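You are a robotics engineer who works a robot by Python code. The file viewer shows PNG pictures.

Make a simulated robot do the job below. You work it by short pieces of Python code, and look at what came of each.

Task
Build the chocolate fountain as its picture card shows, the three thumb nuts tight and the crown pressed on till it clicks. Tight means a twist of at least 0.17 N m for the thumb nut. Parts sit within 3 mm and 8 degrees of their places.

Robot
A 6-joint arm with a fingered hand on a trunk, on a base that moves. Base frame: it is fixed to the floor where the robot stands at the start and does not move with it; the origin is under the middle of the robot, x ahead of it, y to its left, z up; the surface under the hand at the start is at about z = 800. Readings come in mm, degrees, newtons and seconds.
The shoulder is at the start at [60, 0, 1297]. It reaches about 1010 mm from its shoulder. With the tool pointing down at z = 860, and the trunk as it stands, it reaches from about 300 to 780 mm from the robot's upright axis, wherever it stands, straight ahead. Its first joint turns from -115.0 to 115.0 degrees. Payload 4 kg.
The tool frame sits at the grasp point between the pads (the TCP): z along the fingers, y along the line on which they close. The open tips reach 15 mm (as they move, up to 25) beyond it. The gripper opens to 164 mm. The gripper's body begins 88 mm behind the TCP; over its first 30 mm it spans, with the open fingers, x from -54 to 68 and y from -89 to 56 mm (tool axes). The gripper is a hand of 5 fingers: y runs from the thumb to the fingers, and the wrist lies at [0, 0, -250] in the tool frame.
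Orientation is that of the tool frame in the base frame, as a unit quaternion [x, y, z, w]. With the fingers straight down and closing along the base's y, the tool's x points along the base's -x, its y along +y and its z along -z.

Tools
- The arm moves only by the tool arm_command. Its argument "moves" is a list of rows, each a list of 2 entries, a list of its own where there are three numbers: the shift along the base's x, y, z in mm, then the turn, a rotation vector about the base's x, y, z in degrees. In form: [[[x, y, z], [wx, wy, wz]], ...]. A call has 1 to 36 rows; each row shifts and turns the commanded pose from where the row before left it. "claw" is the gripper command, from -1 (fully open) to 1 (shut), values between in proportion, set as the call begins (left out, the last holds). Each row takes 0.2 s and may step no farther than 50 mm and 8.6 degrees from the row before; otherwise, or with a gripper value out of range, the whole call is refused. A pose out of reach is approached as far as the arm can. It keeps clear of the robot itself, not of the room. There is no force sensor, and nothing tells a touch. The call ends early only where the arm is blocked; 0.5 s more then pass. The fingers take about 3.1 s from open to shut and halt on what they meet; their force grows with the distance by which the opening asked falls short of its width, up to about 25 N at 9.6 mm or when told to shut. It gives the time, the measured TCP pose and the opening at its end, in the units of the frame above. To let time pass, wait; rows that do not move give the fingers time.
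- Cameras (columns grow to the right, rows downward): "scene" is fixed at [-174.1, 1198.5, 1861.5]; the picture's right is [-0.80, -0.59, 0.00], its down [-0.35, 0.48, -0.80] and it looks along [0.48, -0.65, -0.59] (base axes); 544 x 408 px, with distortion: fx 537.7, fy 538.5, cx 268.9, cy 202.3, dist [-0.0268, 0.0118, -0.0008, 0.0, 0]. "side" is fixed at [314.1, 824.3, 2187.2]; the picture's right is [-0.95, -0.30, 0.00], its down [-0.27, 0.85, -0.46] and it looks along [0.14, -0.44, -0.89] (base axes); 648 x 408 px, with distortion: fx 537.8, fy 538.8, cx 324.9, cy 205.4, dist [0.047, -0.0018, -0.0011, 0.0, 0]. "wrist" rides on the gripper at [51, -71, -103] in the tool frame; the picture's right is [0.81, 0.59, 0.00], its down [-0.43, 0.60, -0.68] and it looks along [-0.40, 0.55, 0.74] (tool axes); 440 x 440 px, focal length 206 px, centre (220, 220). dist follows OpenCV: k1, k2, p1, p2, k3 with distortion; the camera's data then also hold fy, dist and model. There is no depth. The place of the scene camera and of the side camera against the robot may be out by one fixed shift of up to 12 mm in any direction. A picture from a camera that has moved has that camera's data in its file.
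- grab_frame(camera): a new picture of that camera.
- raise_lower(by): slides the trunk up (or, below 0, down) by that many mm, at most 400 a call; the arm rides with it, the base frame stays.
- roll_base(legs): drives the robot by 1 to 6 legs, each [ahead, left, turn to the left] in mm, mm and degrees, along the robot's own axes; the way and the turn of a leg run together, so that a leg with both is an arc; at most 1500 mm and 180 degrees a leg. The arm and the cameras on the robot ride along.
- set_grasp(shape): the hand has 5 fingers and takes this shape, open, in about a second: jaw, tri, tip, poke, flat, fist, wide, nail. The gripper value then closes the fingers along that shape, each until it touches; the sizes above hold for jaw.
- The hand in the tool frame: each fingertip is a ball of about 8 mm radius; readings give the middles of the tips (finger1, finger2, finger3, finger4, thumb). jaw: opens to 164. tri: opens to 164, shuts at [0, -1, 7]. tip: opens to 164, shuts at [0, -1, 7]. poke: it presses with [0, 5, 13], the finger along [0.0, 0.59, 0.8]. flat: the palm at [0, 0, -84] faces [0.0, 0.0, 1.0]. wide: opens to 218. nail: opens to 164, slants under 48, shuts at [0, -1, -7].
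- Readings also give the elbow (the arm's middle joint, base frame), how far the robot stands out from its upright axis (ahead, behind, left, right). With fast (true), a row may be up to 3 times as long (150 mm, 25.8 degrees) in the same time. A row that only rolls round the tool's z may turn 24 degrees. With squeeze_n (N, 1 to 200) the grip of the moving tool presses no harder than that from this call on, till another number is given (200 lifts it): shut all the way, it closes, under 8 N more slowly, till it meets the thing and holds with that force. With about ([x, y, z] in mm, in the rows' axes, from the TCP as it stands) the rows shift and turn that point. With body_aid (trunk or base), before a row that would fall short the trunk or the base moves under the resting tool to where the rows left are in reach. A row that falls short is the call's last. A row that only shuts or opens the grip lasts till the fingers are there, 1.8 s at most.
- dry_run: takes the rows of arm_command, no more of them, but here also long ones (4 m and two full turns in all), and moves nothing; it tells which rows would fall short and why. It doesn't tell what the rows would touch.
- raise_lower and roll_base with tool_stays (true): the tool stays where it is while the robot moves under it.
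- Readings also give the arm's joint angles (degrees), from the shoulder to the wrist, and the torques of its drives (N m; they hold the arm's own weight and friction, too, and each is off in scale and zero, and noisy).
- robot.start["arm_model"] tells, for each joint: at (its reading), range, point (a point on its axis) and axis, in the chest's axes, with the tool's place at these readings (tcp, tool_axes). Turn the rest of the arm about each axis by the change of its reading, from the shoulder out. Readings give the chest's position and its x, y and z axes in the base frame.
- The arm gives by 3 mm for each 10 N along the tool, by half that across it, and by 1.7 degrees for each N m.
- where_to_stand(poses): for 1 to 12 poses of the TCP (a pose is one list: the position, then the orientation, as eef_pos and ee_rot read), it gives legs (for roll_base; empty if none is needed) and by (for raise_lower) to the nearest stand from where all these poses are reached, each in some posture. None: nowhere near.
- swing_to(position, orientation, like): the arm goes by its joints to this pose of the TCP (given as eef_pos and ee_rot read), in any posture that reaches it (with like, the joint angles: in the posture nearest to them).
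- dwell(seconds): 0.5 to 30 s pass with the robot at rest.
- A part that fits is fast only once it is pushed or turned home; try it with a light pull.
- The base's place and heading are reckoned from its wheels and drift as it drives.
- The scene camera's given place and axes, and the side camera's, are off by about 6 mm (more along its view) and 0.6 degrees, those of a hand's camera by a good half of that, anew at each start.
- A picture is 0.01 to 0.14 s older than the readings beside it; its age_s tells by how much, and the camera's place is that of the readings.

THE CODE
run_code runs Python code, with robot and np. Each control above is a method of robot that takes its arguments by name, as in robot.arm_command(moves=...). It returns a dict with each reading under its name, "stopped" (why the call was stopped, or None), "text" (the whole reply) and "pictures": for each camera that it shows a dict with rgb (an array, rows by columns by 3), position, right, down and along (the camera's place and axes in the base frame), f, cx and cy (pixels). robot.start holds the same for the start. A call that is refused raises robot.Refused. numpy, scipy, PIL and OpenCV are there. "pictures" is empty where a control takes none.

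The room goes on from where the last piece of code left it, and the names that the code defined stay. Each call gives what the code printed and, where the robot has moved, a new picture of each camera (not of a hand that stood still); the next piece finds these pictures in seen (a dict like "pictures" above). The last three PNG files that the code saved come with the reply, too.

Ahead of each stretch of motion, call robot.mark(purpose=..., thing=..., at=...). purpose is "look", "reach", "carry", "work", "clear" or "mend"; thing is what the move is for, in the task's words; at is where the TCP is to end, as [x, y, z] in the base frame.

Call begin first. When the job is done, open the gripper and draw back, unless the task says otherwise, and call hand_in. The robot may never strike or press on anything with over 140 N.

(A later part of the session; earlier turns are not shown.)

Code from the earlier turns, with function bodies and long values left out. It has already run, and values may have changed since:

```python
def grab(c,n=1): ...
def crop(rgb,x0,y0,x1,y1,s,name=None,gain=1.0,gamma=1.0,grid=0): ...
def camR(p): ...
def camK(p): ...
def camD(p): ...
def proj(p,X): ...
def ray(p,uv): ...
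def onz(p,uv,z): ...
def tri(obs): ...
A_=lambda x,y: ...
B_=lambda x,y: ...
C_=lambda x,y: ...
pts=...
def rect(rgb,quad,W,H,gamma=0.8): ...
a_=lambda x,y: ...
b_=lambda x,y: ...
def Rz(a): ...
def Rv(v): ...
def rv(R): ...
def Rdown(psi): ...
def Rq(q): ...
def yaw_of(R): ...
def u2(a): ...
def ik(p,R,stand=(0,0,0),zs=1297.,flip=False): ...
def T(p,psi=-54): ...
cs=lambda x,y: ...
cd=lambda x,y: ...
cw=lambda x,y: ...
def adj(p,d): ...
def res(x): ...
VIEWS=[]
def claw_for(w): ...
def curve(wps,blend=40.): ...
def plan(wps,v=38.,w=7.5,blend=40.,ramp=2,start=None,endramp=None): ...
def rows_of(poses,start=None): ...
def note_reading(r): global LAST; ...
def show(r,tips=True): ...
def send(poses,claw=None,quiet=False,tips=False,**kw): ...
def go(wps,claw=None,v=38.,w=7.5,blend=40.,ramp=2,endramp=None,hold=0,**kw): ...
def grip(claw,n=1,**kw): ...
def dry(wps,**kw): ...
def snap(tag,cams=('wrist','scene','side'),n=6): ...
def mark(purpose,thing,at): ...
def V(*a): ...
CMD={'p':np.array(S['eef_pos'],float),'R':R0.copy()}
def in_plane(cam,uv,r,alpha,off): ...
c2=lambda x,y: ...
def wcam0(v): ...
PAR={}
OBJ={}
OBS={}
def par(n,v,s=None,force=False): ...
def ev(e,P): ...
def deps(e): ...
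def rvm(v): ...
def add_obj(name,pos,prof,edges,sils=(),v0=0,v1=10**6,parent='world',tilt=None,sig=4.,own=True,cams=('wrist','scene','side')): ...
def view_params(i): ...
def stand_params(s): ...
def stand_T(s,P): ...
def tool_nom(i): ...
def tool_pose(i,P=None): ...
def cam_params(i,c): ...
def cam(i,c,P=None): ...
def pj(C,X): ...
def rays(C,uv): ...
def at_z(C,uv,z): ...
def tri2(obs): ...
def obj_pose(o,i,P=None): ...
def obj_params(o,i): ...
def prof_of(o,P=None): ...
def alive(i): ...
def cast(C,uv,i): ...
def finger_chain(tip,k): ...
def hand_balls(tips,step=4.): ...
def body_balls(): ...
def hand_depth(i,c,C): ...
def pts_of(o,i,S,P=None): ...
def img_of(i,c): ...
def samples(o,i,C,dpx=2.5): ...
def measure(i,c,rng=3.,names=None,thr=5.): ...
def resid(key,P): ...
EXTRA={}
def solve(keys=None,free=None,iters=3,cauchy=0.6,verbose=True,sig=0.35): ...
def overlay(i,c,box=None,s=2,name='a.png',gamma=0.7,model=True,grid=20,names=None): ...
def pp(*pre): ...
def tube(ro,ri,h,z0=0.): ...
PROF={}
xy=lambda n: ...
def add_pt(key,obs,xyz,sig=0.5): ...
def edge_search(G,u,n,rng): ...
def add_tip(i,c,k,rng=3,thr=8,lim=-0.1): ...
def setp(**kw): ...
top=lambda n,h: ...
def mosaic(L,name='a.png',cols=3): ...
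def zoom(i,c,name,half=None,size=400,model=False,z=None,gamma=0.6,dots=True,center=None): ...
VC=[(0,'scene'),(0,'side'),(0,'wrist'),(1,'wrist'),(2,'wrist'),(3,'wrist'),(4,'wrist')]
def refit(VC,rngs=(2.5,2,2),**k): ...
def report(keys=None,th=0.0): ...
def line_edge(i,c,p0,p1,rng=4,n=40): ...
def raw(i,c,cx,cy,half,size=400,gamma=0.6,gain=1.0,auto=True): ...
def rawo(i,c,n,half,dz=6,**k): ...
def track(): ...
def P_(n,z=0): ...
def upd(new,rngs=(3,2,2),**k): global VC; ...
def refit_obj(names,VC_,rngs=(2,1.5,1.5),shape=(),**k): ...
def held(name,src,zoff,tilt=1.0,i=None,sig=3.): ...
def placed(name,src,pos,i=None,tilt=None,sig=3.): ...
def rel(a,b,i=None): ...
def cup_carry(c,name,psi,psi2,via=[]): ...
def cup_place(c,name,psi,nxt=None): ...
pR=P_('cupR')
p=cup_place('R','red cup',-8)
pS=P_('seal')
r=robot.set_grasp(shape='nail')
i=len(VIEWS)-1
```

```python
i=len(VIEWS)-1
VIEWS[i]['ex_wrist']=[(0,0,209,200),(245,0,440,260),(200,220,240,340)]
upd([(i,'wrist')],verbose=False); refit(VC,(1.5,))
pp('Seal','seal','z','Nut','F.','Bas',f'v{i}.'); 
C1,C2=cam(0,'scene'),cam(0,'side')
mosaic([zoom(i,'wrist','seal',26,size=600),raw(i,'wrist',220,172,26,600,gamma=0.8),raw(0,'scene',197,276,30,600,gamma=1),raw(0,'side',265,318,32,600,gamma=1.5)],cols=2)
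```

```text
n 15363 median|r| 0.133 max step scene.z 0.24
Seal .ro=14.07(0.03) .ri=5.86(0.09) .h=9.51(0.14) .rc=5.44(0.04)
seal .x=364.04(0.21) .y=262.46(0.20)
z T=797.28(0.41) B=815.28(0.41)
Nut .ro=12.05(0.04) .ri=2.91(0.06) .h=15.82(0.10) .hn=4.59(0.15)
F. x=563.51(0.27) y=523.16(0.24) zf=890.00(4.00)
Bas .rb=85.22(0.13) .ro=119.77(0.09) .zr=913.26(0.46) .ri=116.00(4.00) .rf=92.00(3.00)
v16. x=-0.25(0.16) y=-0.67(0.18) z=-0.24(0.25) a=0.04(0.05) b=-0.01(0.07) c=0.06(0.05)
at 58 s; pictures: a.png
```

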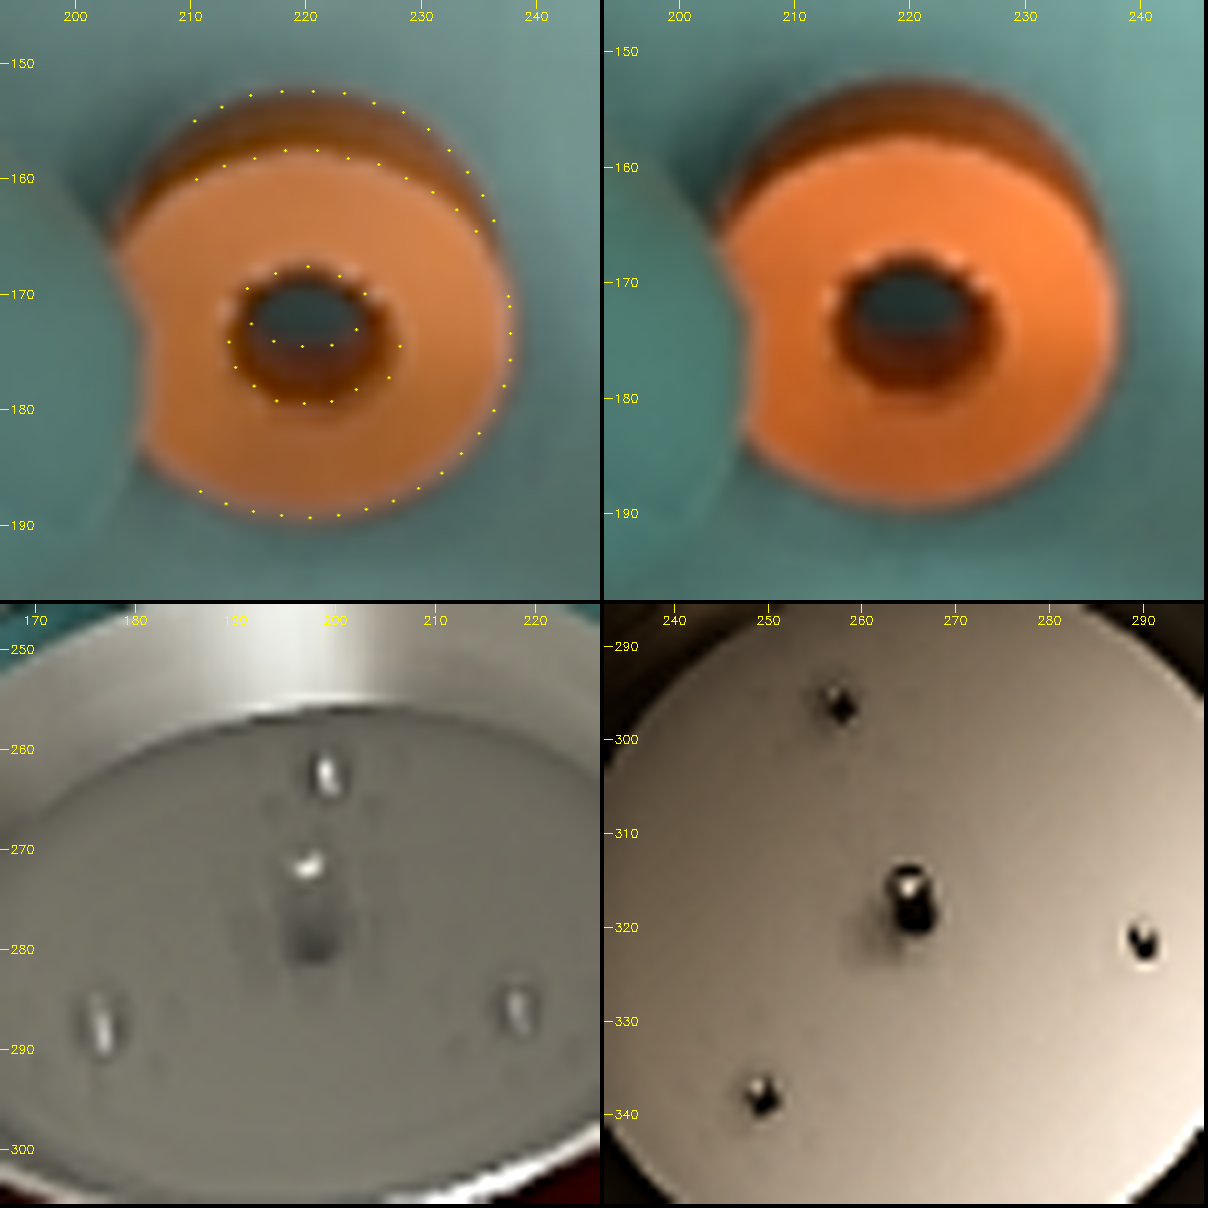

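```python
mark('mend','orange seal',pS+V(0,0,885))
go([(pS+V(0,0,885),Rdown(-30))],v=25,ramp=1,quiet=True)
r=robot.set_grasp(shape='jaw'); note_reading(r)
mark('reach','orange seal',pS+V(0,0,812))
pS=P_('seal')
send([(CMD['p'],CMD['R'])]*7+plan([(pS+V(0,0,822),Rdown(-30))],v=12),claw=claw_for(40),tips=True)
snap('seal_low',cams=('wrist',)); i=len(VIEWS)-1
upd([(i,'wrist')],verbose=False); pp('seal',f'v{i}.'); print(tool_pose(i)[1])
overlay(i,'wrist',(100,100,340,340),3,'a.png');
```

```text
t=65.7 pos=[361.7, 263.1, 821.5] d=[-2.3, 0.6, -0.5] dR=[0.03, 0.11, -0.02] yaw=-30.0 w=41.4 q=[-40.8, 54.5, 0.0, 118.3, 1.0, 7.1, -20.2] tq=[0.43, -20.65, 0.32, -2.51, -0.01, -0.04, 0.0] zs=1298.2 
   tips [[25.8, -7.8, 6.4], [17.0, 22.2, 5.8], [-16.8, 23.0, 5.8], [-27.1, -9.2, 6.5], [-0.2, -27.8, 6.3]]
seal .x=364.04(0.21) .y=262.49(0.20)
v17. x=0.39(0.17) y=-0.22(0.17) z=0.48(0.20) a=0.09(0.06) b=-0.17(0.07) c=0.03(0.05)
[362.94 263.21 822.16]
at 66 s; pictures: scene, wrist, side, a.png
```

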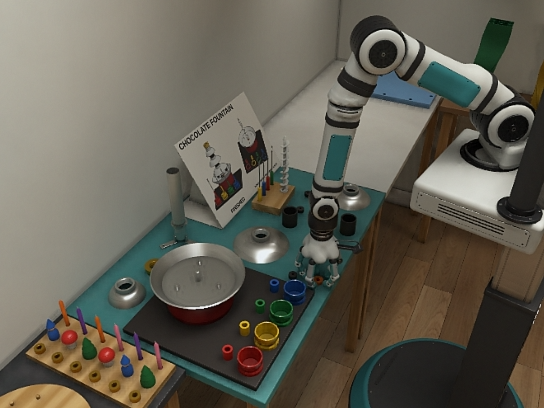

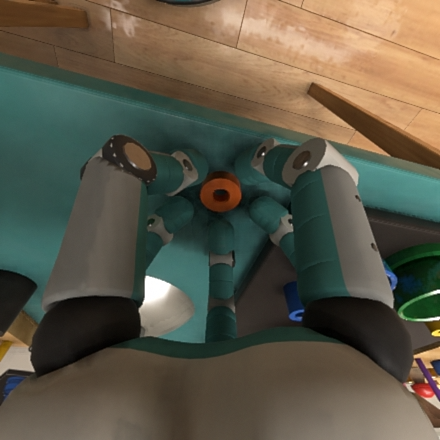

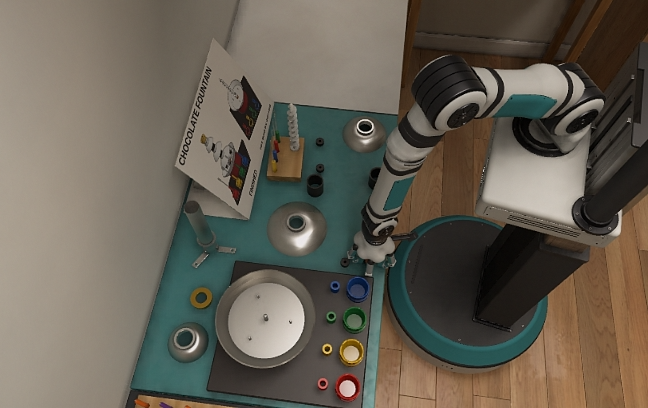

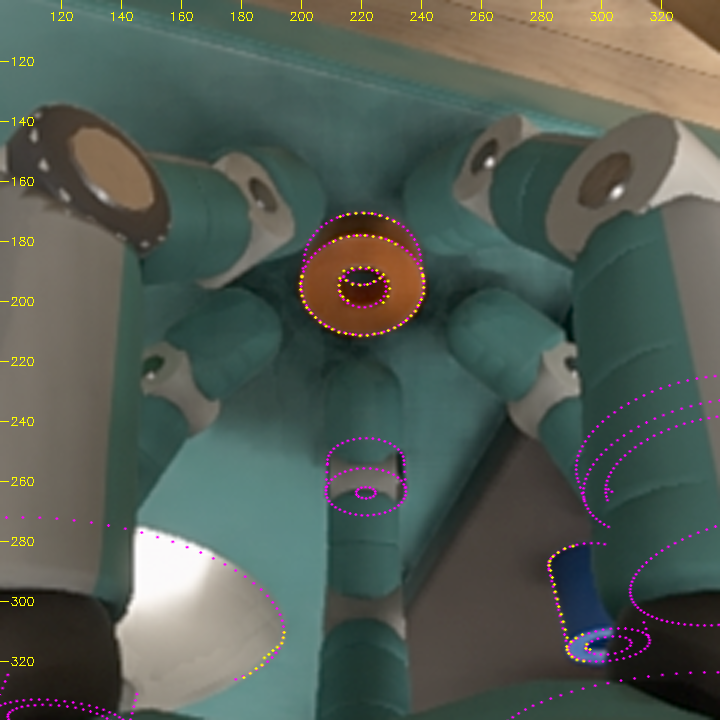

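```python
p=pS+V(0.9,-0.6,0)
go([(p+V(0,0,811.2),Rdown(-30))],v=6,ramp=1,tips=True)
grip(1,squeeze_n=5)
snap('seal_grip',cams=('wrist',))
mark('carry','orange seal',[563.5,523,905])
go([(p+V(0,0,835),Rdown(-30))],v=8,ramp=1,tips=True)
snap('seal_lift',cams=('wrist',)); i=len(VIEWS)-1
held('seal_held','seal',-14.2,i=i-1,tilt=2)
upd([(i-1,'wrist'),(i,'wrist')],verbose=False); pp('seal_',f'v{i}.'); print(tool_pose(i-1)[1],tool_pose(i)[1])
mosaic([overlay(k,'wrist',(160,140,280,260),5,None) for k in (i-1,i)],cols=2)
```

```text
t=66.7 pos=[363.9, 263.1, 815.4] d=[-1.0, 1.2, 4.2] dR=[0.08, -0.14, -0.02] yaw=-30.0 w=41.0 q=[-40.7, 55.8, 0.0, 117.4, 0.7, 6.7, -20.0] tq=[0.7, -17.28, 0.91, -1.7, -0.11, -0.21, -0.06] zs=1295.9 
   tips [[25.8, -7.8, 6.4], [16.7, 21.8, 6.1], [-15.3, 21.5, 5.5], [-26.6, -8.3, 6.0], [0.1, -27.5, 6.0]]
t=67.4 pos=[364.7, 261.7, 815.3] d=[-0.2, -0.2, 4.1] dR=[0.03, 0.11, -0.02] yaw=-30.0 w=25.0 q=[-40.7, 55.7, 0.0, 117.4, 0.7, 6.9, -20.0] tq=[0.78, -15.7, 0.56, -2.1, -0.07, -0.17, -0.01] zs=1295.7 
   tips [[19.4, -5.6, 7.1], [12.3, 16.9, 6.7], [-13.1, 18.5, 7.4], [-19.6, -6.5, 7.8], [-0.1, -19.7, 7.3]]
t=68.7 pos=[365.2, 263.4, 836.6] d=[0.3, 1.5, 1.6] dR=[0.03, 0.11, -0.02] yaw=-30.0 w=22.8 q=[-40.7, 52.3, 0.0, 119.4, 0.8, 8.3, -20.1] tq=[0.21, -20.62, 0.6, -2.13, -0.04, 0.07, 0.06] zs=1297.3 
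   tips [[18.4, -5.3, 6.1], [11.8, 15.6, 5.6], [-11.7, 16.6, 5.6], [-17.2, -5.6, 6.2], [0.0, -18.5, 6.1]]
seal_ held.x=-0.81(0.50) held.y=-1.10(0.64) held.z=-16.31(0.97) held.a=-0.66(0.76) held.b=-0.20(0.87)
v19. x=-0.72(0.17) y=-0.43(0.24) z=-0.83(0.18) a=0.03(0.05) b=-0.04(0.06) c=0.06(0.06)
[364.54 263.01 815.77] [364.42 263.38 835.62]
at 69 s; pictures: scene, wrist, side, a.png
```

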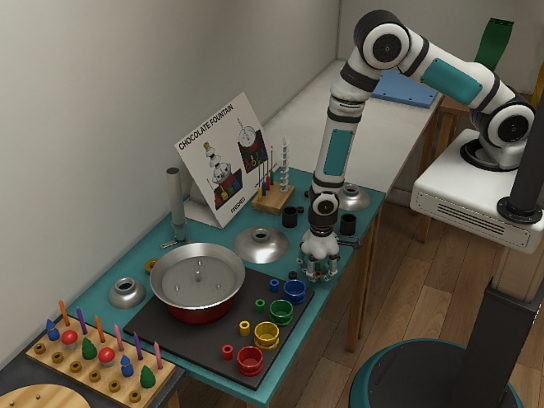

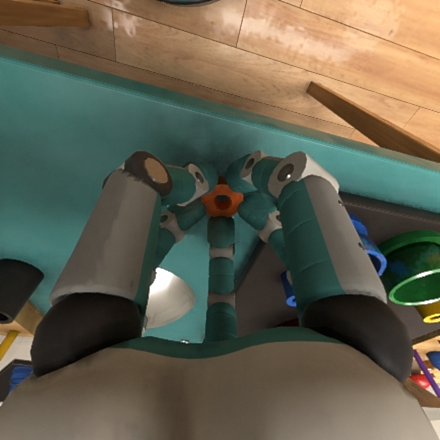

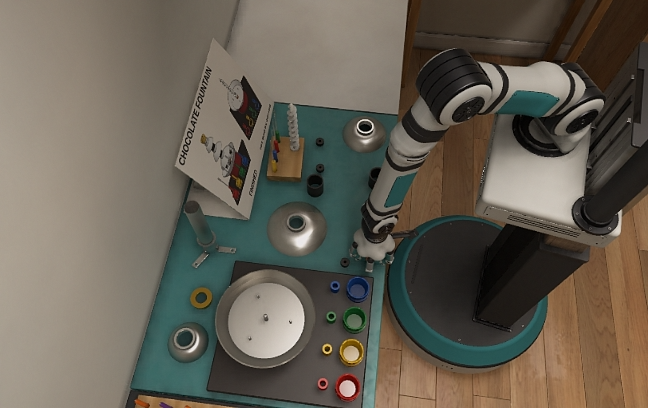

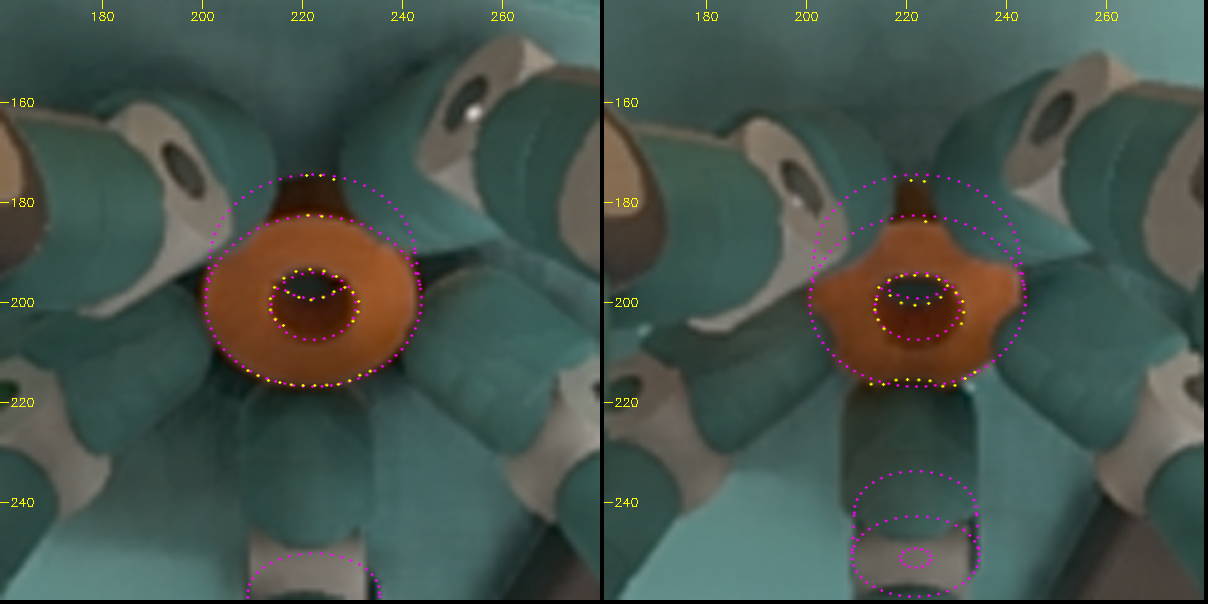

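```python
F=P_('F')
dry([(p+V(0,0,965),Rdown(-30),60),(F+V(0,0,975),Rdown(-30))],v=32)
go([(p+V(0,0,975),Rdown(-30),80),(F+V(0,0,975),Rdown(-30))],v=30,ramp=3,tips=True)
snap('shaft_hover'); i=len(VIEWS)-1
overlay(i,'wrist',None,2.5,'a.png');
```

```text
16 every row is in reach
fingertips at the last pose, as now bent (base frame): [[544.0, 528.0, 968.0], [560.0, 544.0, 969.0], [581.0, 532.0, 969.0], [575.0, 510.0, 969.0], [554.0, 508.0, 969.0]]
t=72.8 pos=[561.7, 523.7, 974.5] d=[-1.8, 0.5, -0.5] dR=[0.03, 0.11, -0.02] yaw=-30.0 w=22.4 q=[-46.1, 70.3, 0.0, 47.1, 0.1, 62.5, -13.9] tq=[0.6, -30.41, 0.51, -9.09, 0.0, -0.02, -0.01] zs=1296.6 
   tips [[17.7, -5.4, 6.1], [11.8, 15.6, 5.6], [-11.7, 15.4, 7.4], [-17.2, -5.6, 6.2], [0.0, -18.5, 6.1]]
at 73 s; pictures: scene, wrist, side, a.png
```

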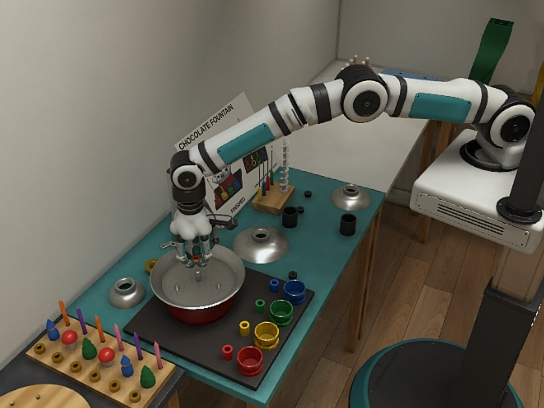

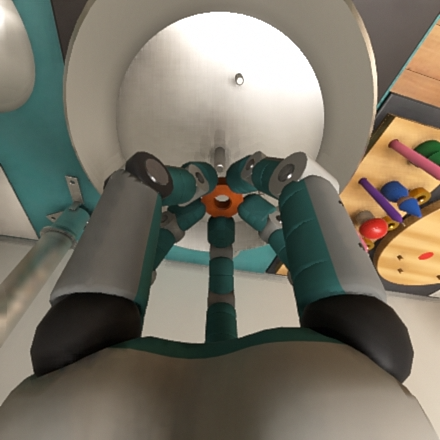

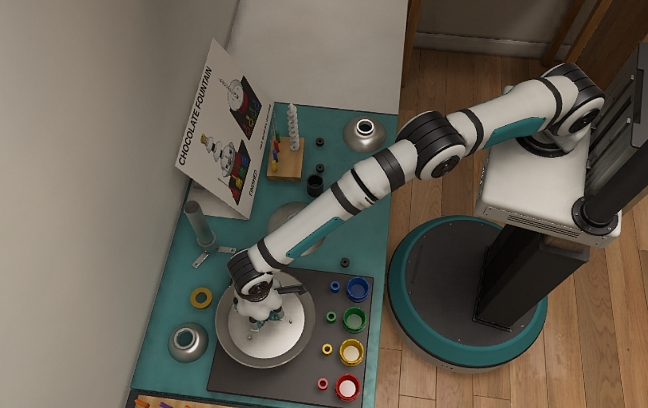

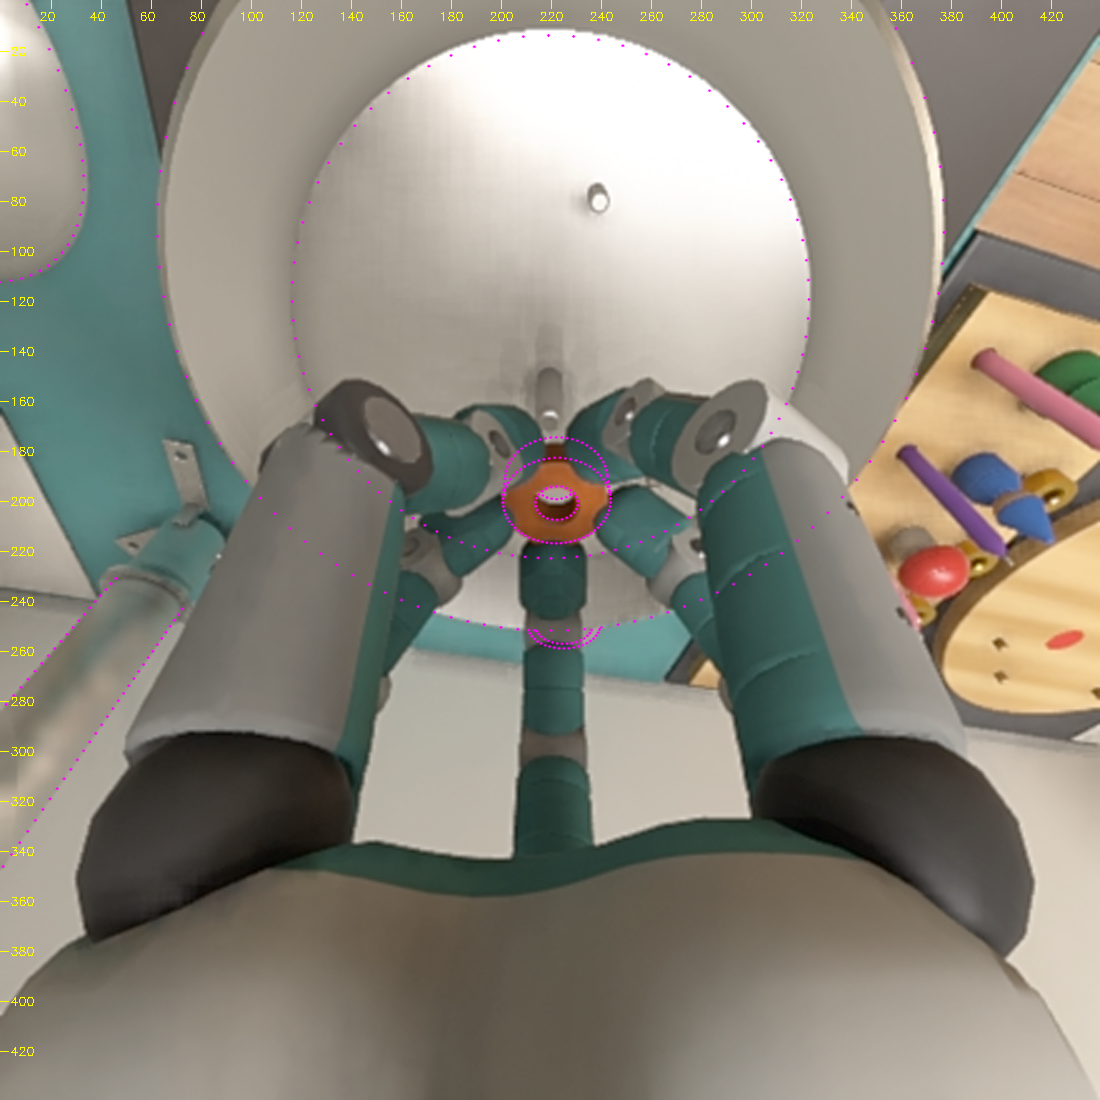

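```python
i=len(VIEWS)-1
OBJ['basin']['force']={'scene':[4,6],'side':[4,6],'wrist':[4,6]}
setp(Bas_rf=(93,2),F_zf=(888,3))
for vi in (4,5,6,8,9,11,12,14,15): VIEWS[vi]['skip_wrist']=('basin',); OBS.pop((vi,'wrist','basin'),None)
upd([(i,'wrist'),(i,'scene'),(i,'side')],rngs=(4,3,2),verbose=False); refit(VC,(1.5,))
pp('F.','Bas',f'v{i}.','seal_'); print(tool_pose(i)[1],CMD['p'])
mosaic([raw(i,'wrist',220,160,22,gamma=1),raw(i,'wrist',239,78,14,gamma=1),raw(i,'wrist',62,205,40,gamma=1),overlay(i,'wrist',(50,0,390,340),400/340,None),zoom(0,'scene','basin',55,model=True),zoom(0,'side','basin',55,model=True)])
```

```text
n 18060 median|r| 0.132 max step seal_held.z 1.07
F. x=563.33(0.27) y=522.98(0.24) zf=890.04(0.47)
Bas .rb=84.00(3.00) .ro=119.86(0.09) .zr=913.23(0.44) .ri=116.00(4.00) .rf=92.87(0.09)
v20. x=-0.05(0.25) y=-0.01(0.24) z=0.24(0.25) a=-0.03(0.09) b=0.03(0.10) c=-0.01(0.05)
seal_ held.x=1.70(0.40) held.y=2.26(0.53) held.z=-20.69(0.83) held.a=2.29(0.64) held.b=-1.38(0.68)
[561.97 524.58 975.19] [563.46 523.18 975.  ]
at 73 s; pictures: a.png
```

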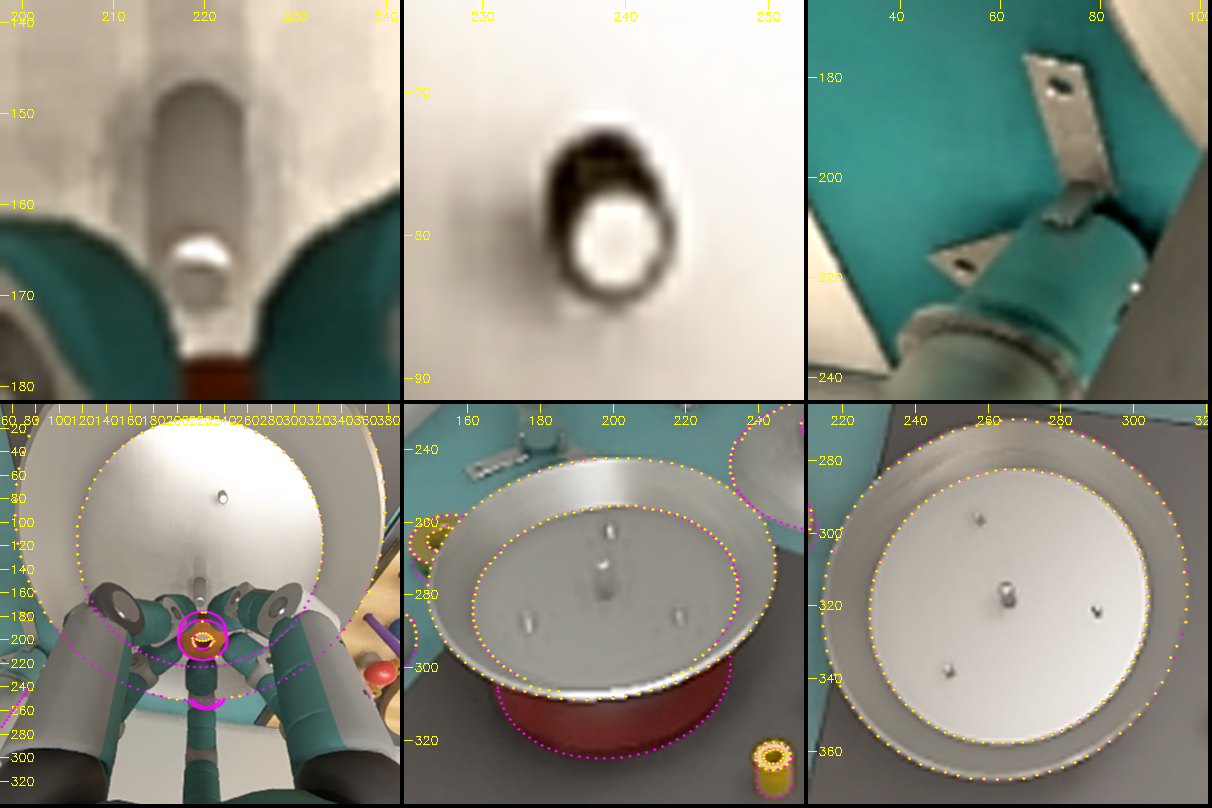

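```python
i=len(VIEWS)-1
C=cam(i,'wrist')
print('shaft top',tri2([(C,(219.4,168.9)),(cam(0,'scene'),(197.3,270.6)),(cam(0,'side'),(264.8,314.6))]))
print('stud2 top',tri2([(C,(239.2,80.4)),(cam(0,'scene'),(218.2,284)),(cam(0,'side'),(289.7,320.5))]))
for z in (890,888,886,884): print(z,at_z(C,(219.3,146.6),z),at_z(C,(238.5,72.6),z))
setp(Sh_r=(5,0.3),Sh_rt=(3,0.5),Sh_h=(32,3),St_r=(3,0.3),St_rt=(2.2,0.5),St_h=(16,3),F_z0=(888,3),St_R=(60,1),St_a=(190,2))
add_obj('shaft',['F.x','F.y','F.z0'],[(0,0),('Sh.r',0),('Sh.r',('Sh.h',-2.5)),('Sh.rt','Sh.h'),(0,'Sh.h')],[1,3],[1],cams=('wrist',))
PROF['stud']=[(0,0),('St.r',0),('St.r',('St.h',-1)),('St.rt','St.h'),(0,'St.h')]
for k in (1,2,3):
    a=190+120*(k-2)*-1 if False else {1:-50,2:190,3:70}[k]
    add_obj(f'st{k}',list((P_('F')+60*u2(a))[:2])+['F.z0'],PROF['stud'],[1,3],[1],cams=('wrist',),sig=2)
    print(k,P_(f'st{k}'),tri2([(cam(0,'scene'),A_(*pts[f'st{k}'][0])),(cam(0,'side'),B_(*pts[f'st{k}'][1]))]))
setp(seal_held_x=(0,1)) if False else None
for a,(v_,s_) in zip('xyzab',((0,1.5),(0,1.5),(-18.3,0.3),(0,0.5),(0,0.5))): par('seal_held.'+a,v_,s_,force=True)
refit_obj(['seal_held'],[(i-2,'wrist'),(i-1,'wrist'),(i,'wrist')]); pp('seal_')
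mosaic([zoom(k,'wrist','seal_held',28) for k in (i-2,i-1,i)])
```

```text
shaft top (array([562.81, 522.78, 923.52]), [[-0.1, -0.1], [-0.0, -0.3], [-0.1, 0.4]])
stud2 top (array([504.49, 512.41, 902.24]), [[-0.1, -0.1], [-0.3, -0.1], [0.1, 0.1]])
890 [558.9  520.89 890.  ] [501.75 511.37 890.  ]
888 [559.68 521.23 888.  ] [501.92 511.6  888.  ]
886 [560.47 521.56 886.  ] [502.09 511.83 886.  ]
884 [561.25 521.9  884.  ] [502.26 512.06 884.  ]
1 [601.9  477.02   0.  ] (array([600.42, 477.65, 900.25]), [[-0.1, 0.0], [0.1, -0.1]])
2 [504.24 512.56   0.  ] (array([503.3 , 512.92, 899.09]), [[-0.1, 0.0], [0.1, -0.1]])
3 [583.85 579.36   0.  ] (array([583.47, 578.66, 899.12]), [[-0.2, 0.0], [0.2, -0.1]])
seal_ held.x=0.37(0.15) held.y=0.63(0.19) held.z=-18.33(0.27) held.a=0.40(0.37) held.b=-0.32(0.41)
at 73 s; pictures: a.png
```

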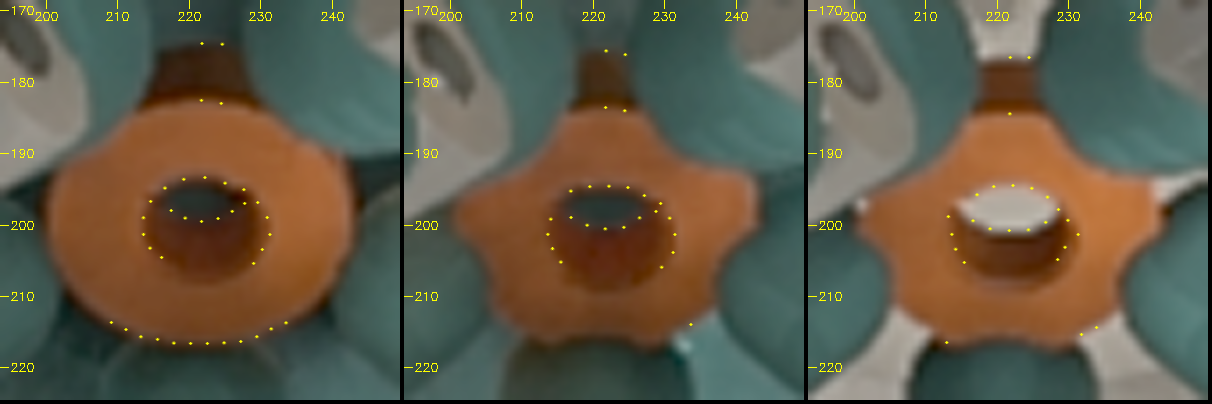

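```python
setp(Sh_h=(33.5,1),St_h=(13,2),F_z0=(890,1))
EXTRA['z0']=(['F.z0','F.zf'],lambda P:(P['F.z0']-P['F.zf'])/0.3)
upd([(i,'wrist')],rngs=(1.5,1.5),verbose=False); pp('F.','Sh','St','st2')
d,t=rel('seal_held','shaft'); print(d,t)
p=CMD['p']-V(d[0],d[1],0)
go([(V(p[0],p[1],945),Rdown(-30))],v=12,ramp=1,tips=True)
snap('shaft_near'); i=len(VIEWS)-1
upd([(i,'wrist')],rngs=(2,1.5),verbose=False); print(rel('seal_held','shaft'),tool_pose(i)[1],CMD['p']); pp('F.','Sh','St','st2','seal_')
mosaic([zoom(i,'wrist','seal_held',35,size=500),raw(i,'wrist',220,190,35,500),zoom(i,'wrist','st2',20,size=500,model=True),rawo(i,'scene','shaft',25,dz=30,size=500)],cols=2)
```

```text
F. x=563.35(0.26) y=522.95(0.23) zf=890.01(0.40) z0=889.94(0.44)
Sh .r=4.93(0.08) .rt=2.99(0.25) .h=33.36(0.63)
St .r=2.86(0.18) .rt=2.20(0.50) .h=13.00(2.00) .R=60.00(-1.00) .a=190.00(-1.00)
st2 .x=504.46(0.32) .y=512.61(0.33)
[-0.77  2.09 66.91] [-0.24 -0.2 ]
t=74.5 pos=[562.7, 523.4, 946.6] d=[-1.5, 2.3, 1.6] dR=[0.03, 0.11, -0.02] yaw=-30.0 w=22.4 q=[-46.0, 73.3, 0.0, 45.7, 0.1, 60.9, -14.1] tq=[0.2, -30.15, 0.18, -8.74, -0.02, -0.06, 0.05] zs=1296.6 
   tips [[17.7, -5.4, 6.1], [11.8, 15.6, 5.6], [-12.7, 17.6, 5.4], [-18.2, -4.8, 5.8], [0.0, -18.5, 6.1]]
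(array([ 0.86,  0.31, 37.9 ]), array([-0.72, -0.33])) [563.13 522.78 946.3 ] [564.23 521.09 945.  ]
F. x=563.31(0.26) y=522.99(0.23) zf=890.08(0.39) z0=889.96(0.42)
Sh .r=4.91(0.07) .rt=2.96(0.25) .h=33.44(0.63)
St .r=2.83(0.12) .rt=2.20(0.50) .h=13.00(2.00) .R=60.00(-1.00) .a=190.00(-1.00)
st2 .x=504.40(0.28) .y=512.62(0.27)
seal_ held.x=0.70(0.25) held.y=1.01(0.30) held.z=-18.44(0.28) held.a=0.75(0.36) held.b=-0.65(0.38)
at 75 s; pictures: scene, wrist, side, a.png
```

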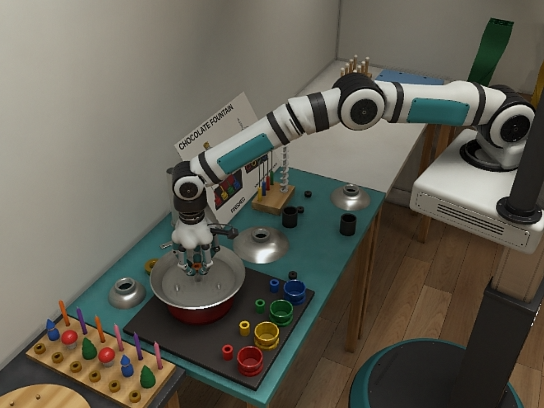

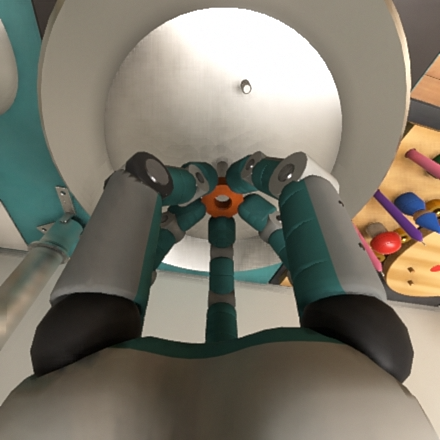

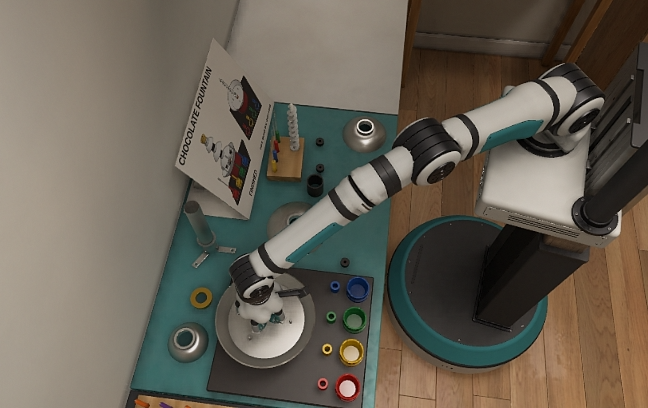

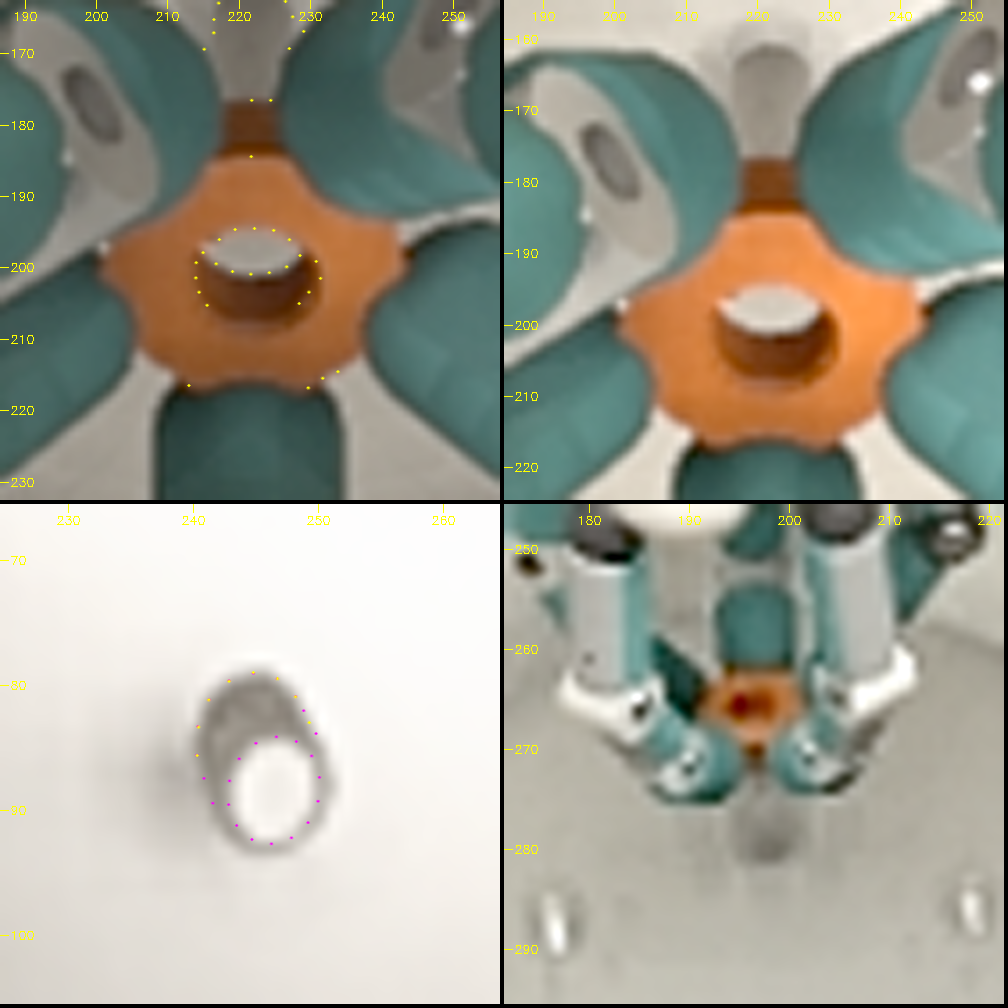

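```python
p=CMD['p']-V(0.5,0.2,0)
go([(V(p[0],p[1],941),Rdown(-30),1),(V(p[0],p[1],928),Rdown(-30))],v=4,ramp=1,tips=True)
v=snap('shaft_on',cams=('wrist',)); i=len(VIEWS)-1
a=v['wrist']['f32'][176:218,200:244]-VIEWS[i-1]['wrist']['f32'][176:218,200:244]
mosaic([raw(i,'wrist',220,190,35,500)],cols=1)
```

```text
t=76.1 pos=[562.6, 521.4, 928.5] d=[-1.1, 0.5, 0.5] dR=[0.03, 0.11, -0.02] yaw=-30.0 w=22.4 q=[-46.0, 75.1, 0.0, 44.9, 0.1, 59.9, -14.1] tq=[1.25, -30.11, 1.05, -8.9, 0.01, -0.01, -0.04] zs=1296.6 
   tips [[17.7, -5.4, 6.1], [11.8, 15.6, 5.6], [-12.7, 17.6, 5.4], [-18.2, -4.8, 5.8], [0.0, -18.5, 6.1]]
at 76 s; pictures: scene, wrist, side, a.png
```

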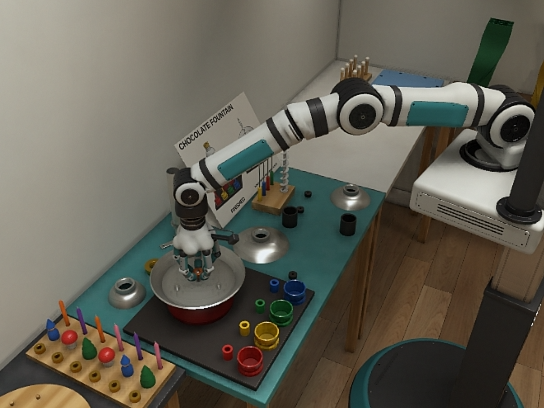

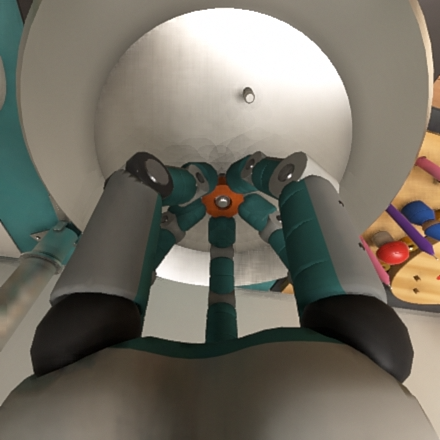

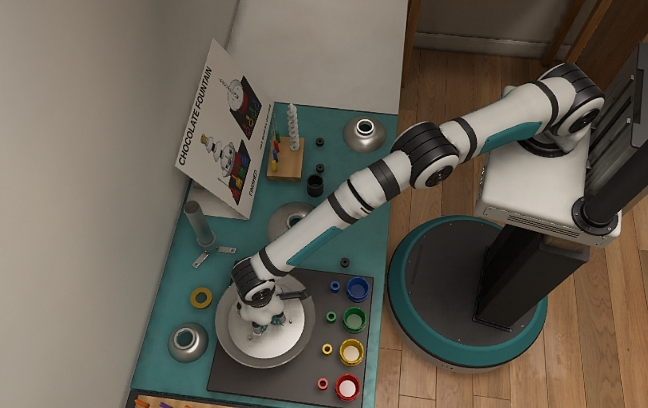

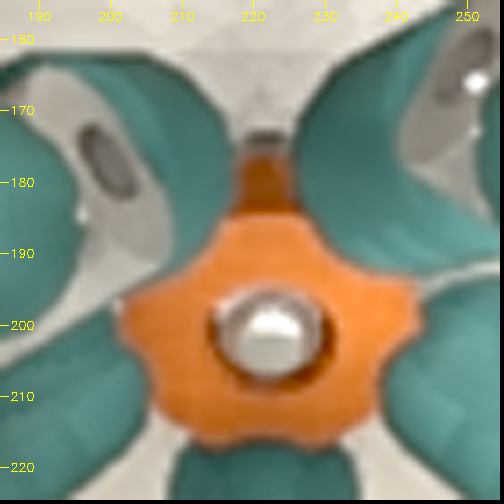

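```python
go([(V(p[0],p[1],907.3),Rdown(-30))],v=6,ramp=1,tips=True)
snap('seal_down',cams=('wrist',))
mark('clear','orange seal',[p[0],p[1],975])
send(plan([(V(p[0],p[1],908.6),Rdown(-30))],v=3,ramp=0)*3,claw=claw_for(46),tips=True)
go([(V(p[0],p[1],965),Rdown(-30))],v=25,ramp=1,tips=True)
snap('seal_done'); i=len(VIEWS)-1
placed('seal2','seal_held',['F.x','F.y',890],i=i-1); 
upd([(i,'wrist'),(i,'scene'),(i,'side')],rngs=(2,1.5),verbose=False); pp('seal2','F.','st')
mosaic([overlay(i,'wrist',(110,50,330,270),600/220,None),raw(0,'scene',284,165,34,600,gamma=1),raw(0,'side',290,130,30,600,gamma=1),raw(0,'wrist',172,265,50,600,gamma=1)],cols=2)
```

```text
t=77.5 pos=[561.5, 522.4, 907.1] d=[-2.2, 1.5, -0.2] dR=[0.03, 0.11, -0.02] yaw=-30.0 w=22.4 q=[-46.0, 78.0, 0.0, 42.6, 0.1, 59.4, -14.1] tq=[1.45, -30.4, 0.43, -9.16, 0.02, -0.09, -0.06] zs=1296.6 
   tips [[17.7, -4.6, 5.0], [10.6, 15.8, 5.7], [-11.8, 15.7, 5.9], [-17.9, -5.9, 6.2], [0.0, -18.5, 6.1]]
t=78.5 pos=[561.9, 521.2, 909.7] d=[-1.8, 0.3, 1.1] dR=[0.03, 0.11, -0.02] yaw=-30.0 w=34.4 q=[-46.0, 77.7, 0.0, 42.8, 0.1, 59.4, -14.1] tq=[0.33, -30.02, 0.7, -9.2, 0.0, 0.03, -0.02] zs=1296.6 
   tips [[24.3, -6.9, 5.8], [14.8, 20.7, 6.5], [-15.5, 20.9, 7.7], [-22.8, -6.9, 6.5], [0.3, -25.3, 6.5]]
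t=79.8 pos=[561.0, 522.7, 965.3] d=[-2.7, 1.8, 0.3] dR=[0.03, 0.11, -0.02] yaw=-30.0 w=46.1 q=[-46.1, 70.9, 0.0, 47.5, 0.1, 61.6, -14.0] tq=[0.65, -29.89, 0.41, -9.39, -0.05, 0.05, 0.07] zs=1296.5 
   tips [[28.8, -10.3, 6.1], [17.9, 25.4, 7.9], [-18.3, 25.4, 7.7], [-28.7, -8.9, 6.3], [0.2, -31.2, 7.6]]
seal2 .z=889.51(0.42)
F. x=563.30(0.24) y=522.99(0.22) zf=890.10(0.37) z0=890.05(0.41)
st 1.x=601.90(-1.00) 1.y=477.02(-1.00) 2.x=504.48(0.25) 2.y=512.62(0.25) 3.x=584.15(0.52) 3.y=579.43(0.40)
at 80 s; pictures: scene, wrist, side, a.png
```

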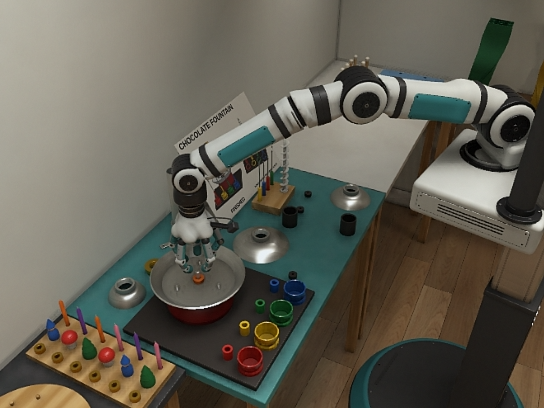

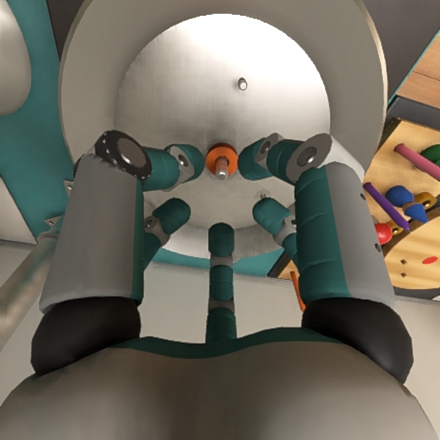

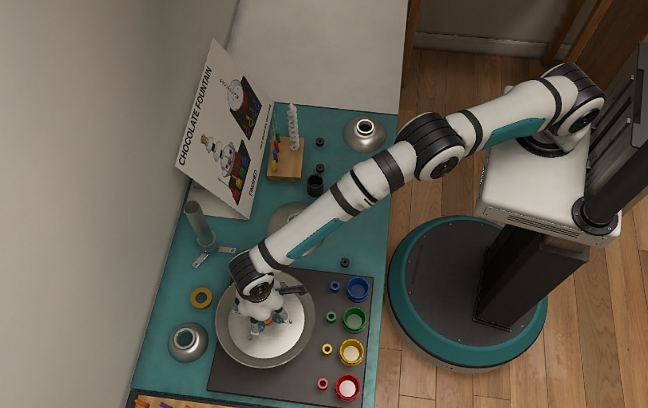

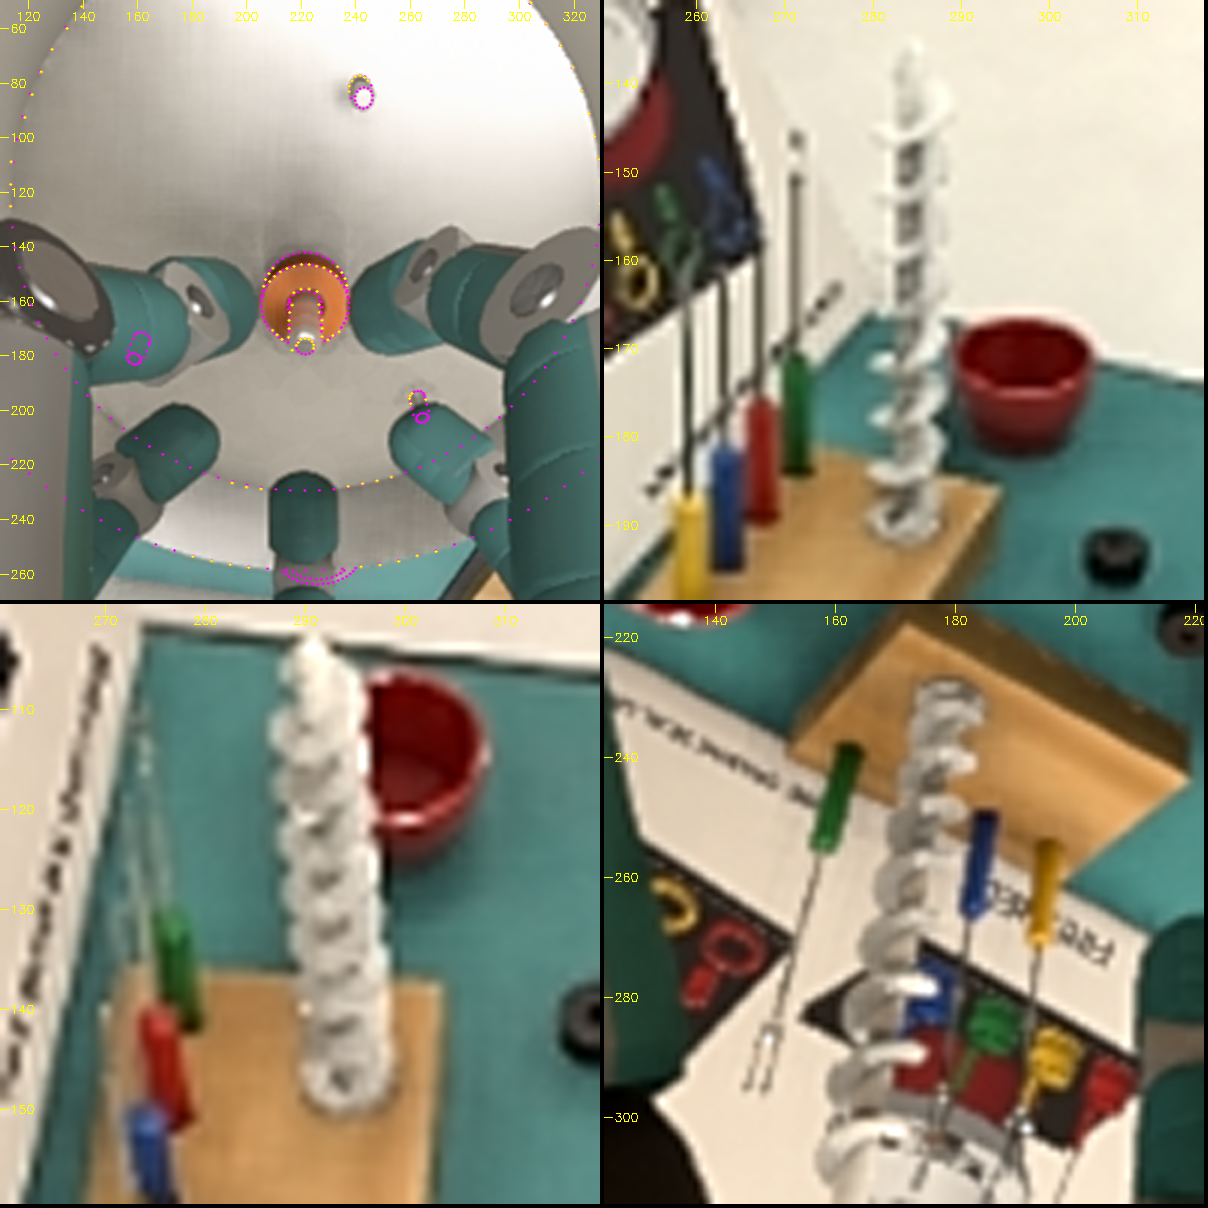

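```python
C0,C1,C2=cam(0,'wrist'),cam(0,'scene'),cam(0,'side')
print('aug top',tri2([(C1,(283.8,136.5)),(C2,(290.7,103.8))])); print('aug bottom',tri2([(C1,(283.7,189.5)),(C2,(294.0,146.5)),(C0,(179.0,231.0))]))
pA=V(677,-10,0)
wp=[(V(p[0],p[1]-20,1030),Rdown(-32),60),(pA+V(-20,100,1095),Rdown(-54),80),(pA+V(0,0,1085),Rdown(-54))]
dry(wp,v=42)
mark('reach','auger',pA+V(0,0,1020))
go(wp,v=42,tips=True)
snap('aug_hover'); i=len(VIEWS)-1
upd([(i,'wrist')],rngs=(2,1.5),verbose=False); print(tool_pose(i)[1])
mosaic([raw(i,'wrist',220,220,220,880,auto=False,gamma=0.8)],'a.png',cols=1)
mosaic([raw(i,'wrist',220,150,60,900,gamma=1.3)],'b.png',cols=1)
```

```text
aug top (array([ 677.25,  -10.83, 1030.16]), [[0.5, -0.2], [-0.5, 0.3]])
aug bottom (array([677.08, -11.65, 826.61]), [[-0.1, 0.1], [0.3, 0.0], [-0.0, 0.0]])
16 every row is in reach
fingertips at the last pose, as now bent (base frame): [[651.0, 9.0, 1080.0], [685.0, 21.0, 1079.0], [706.0, -8.0, 1079.0], [685.0, -37.0, 1079.0], [651.0, -27.0, 1079.0]]
t=83.6 pos=[677.4, -9.9, 1086.3] d=[0.4, 0.1, 1.3] dR=[0.0, 0.0, 0.1] yaw=-53.9 w=46.2 q=[1.0, 41.0, 0.0, 84.0, 0.0, 55.0, -37.1] tq=[0.31, -24.57, 0.82, -9.01, -0.12, -0.12, 0.03] zs=1296.4 
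   tips [[28.8, -10.3, 6.1], [17.9, 25.4, 7.9], [-18.3, 25.4, 7.7], [-28.7, -8.9, 6.3], [-0.2, -31.1, 5.4]]
[ 677.35   -9.2  1086.31]
at 84 s; pictures: scene, wrist, side, a.png, b.png
```

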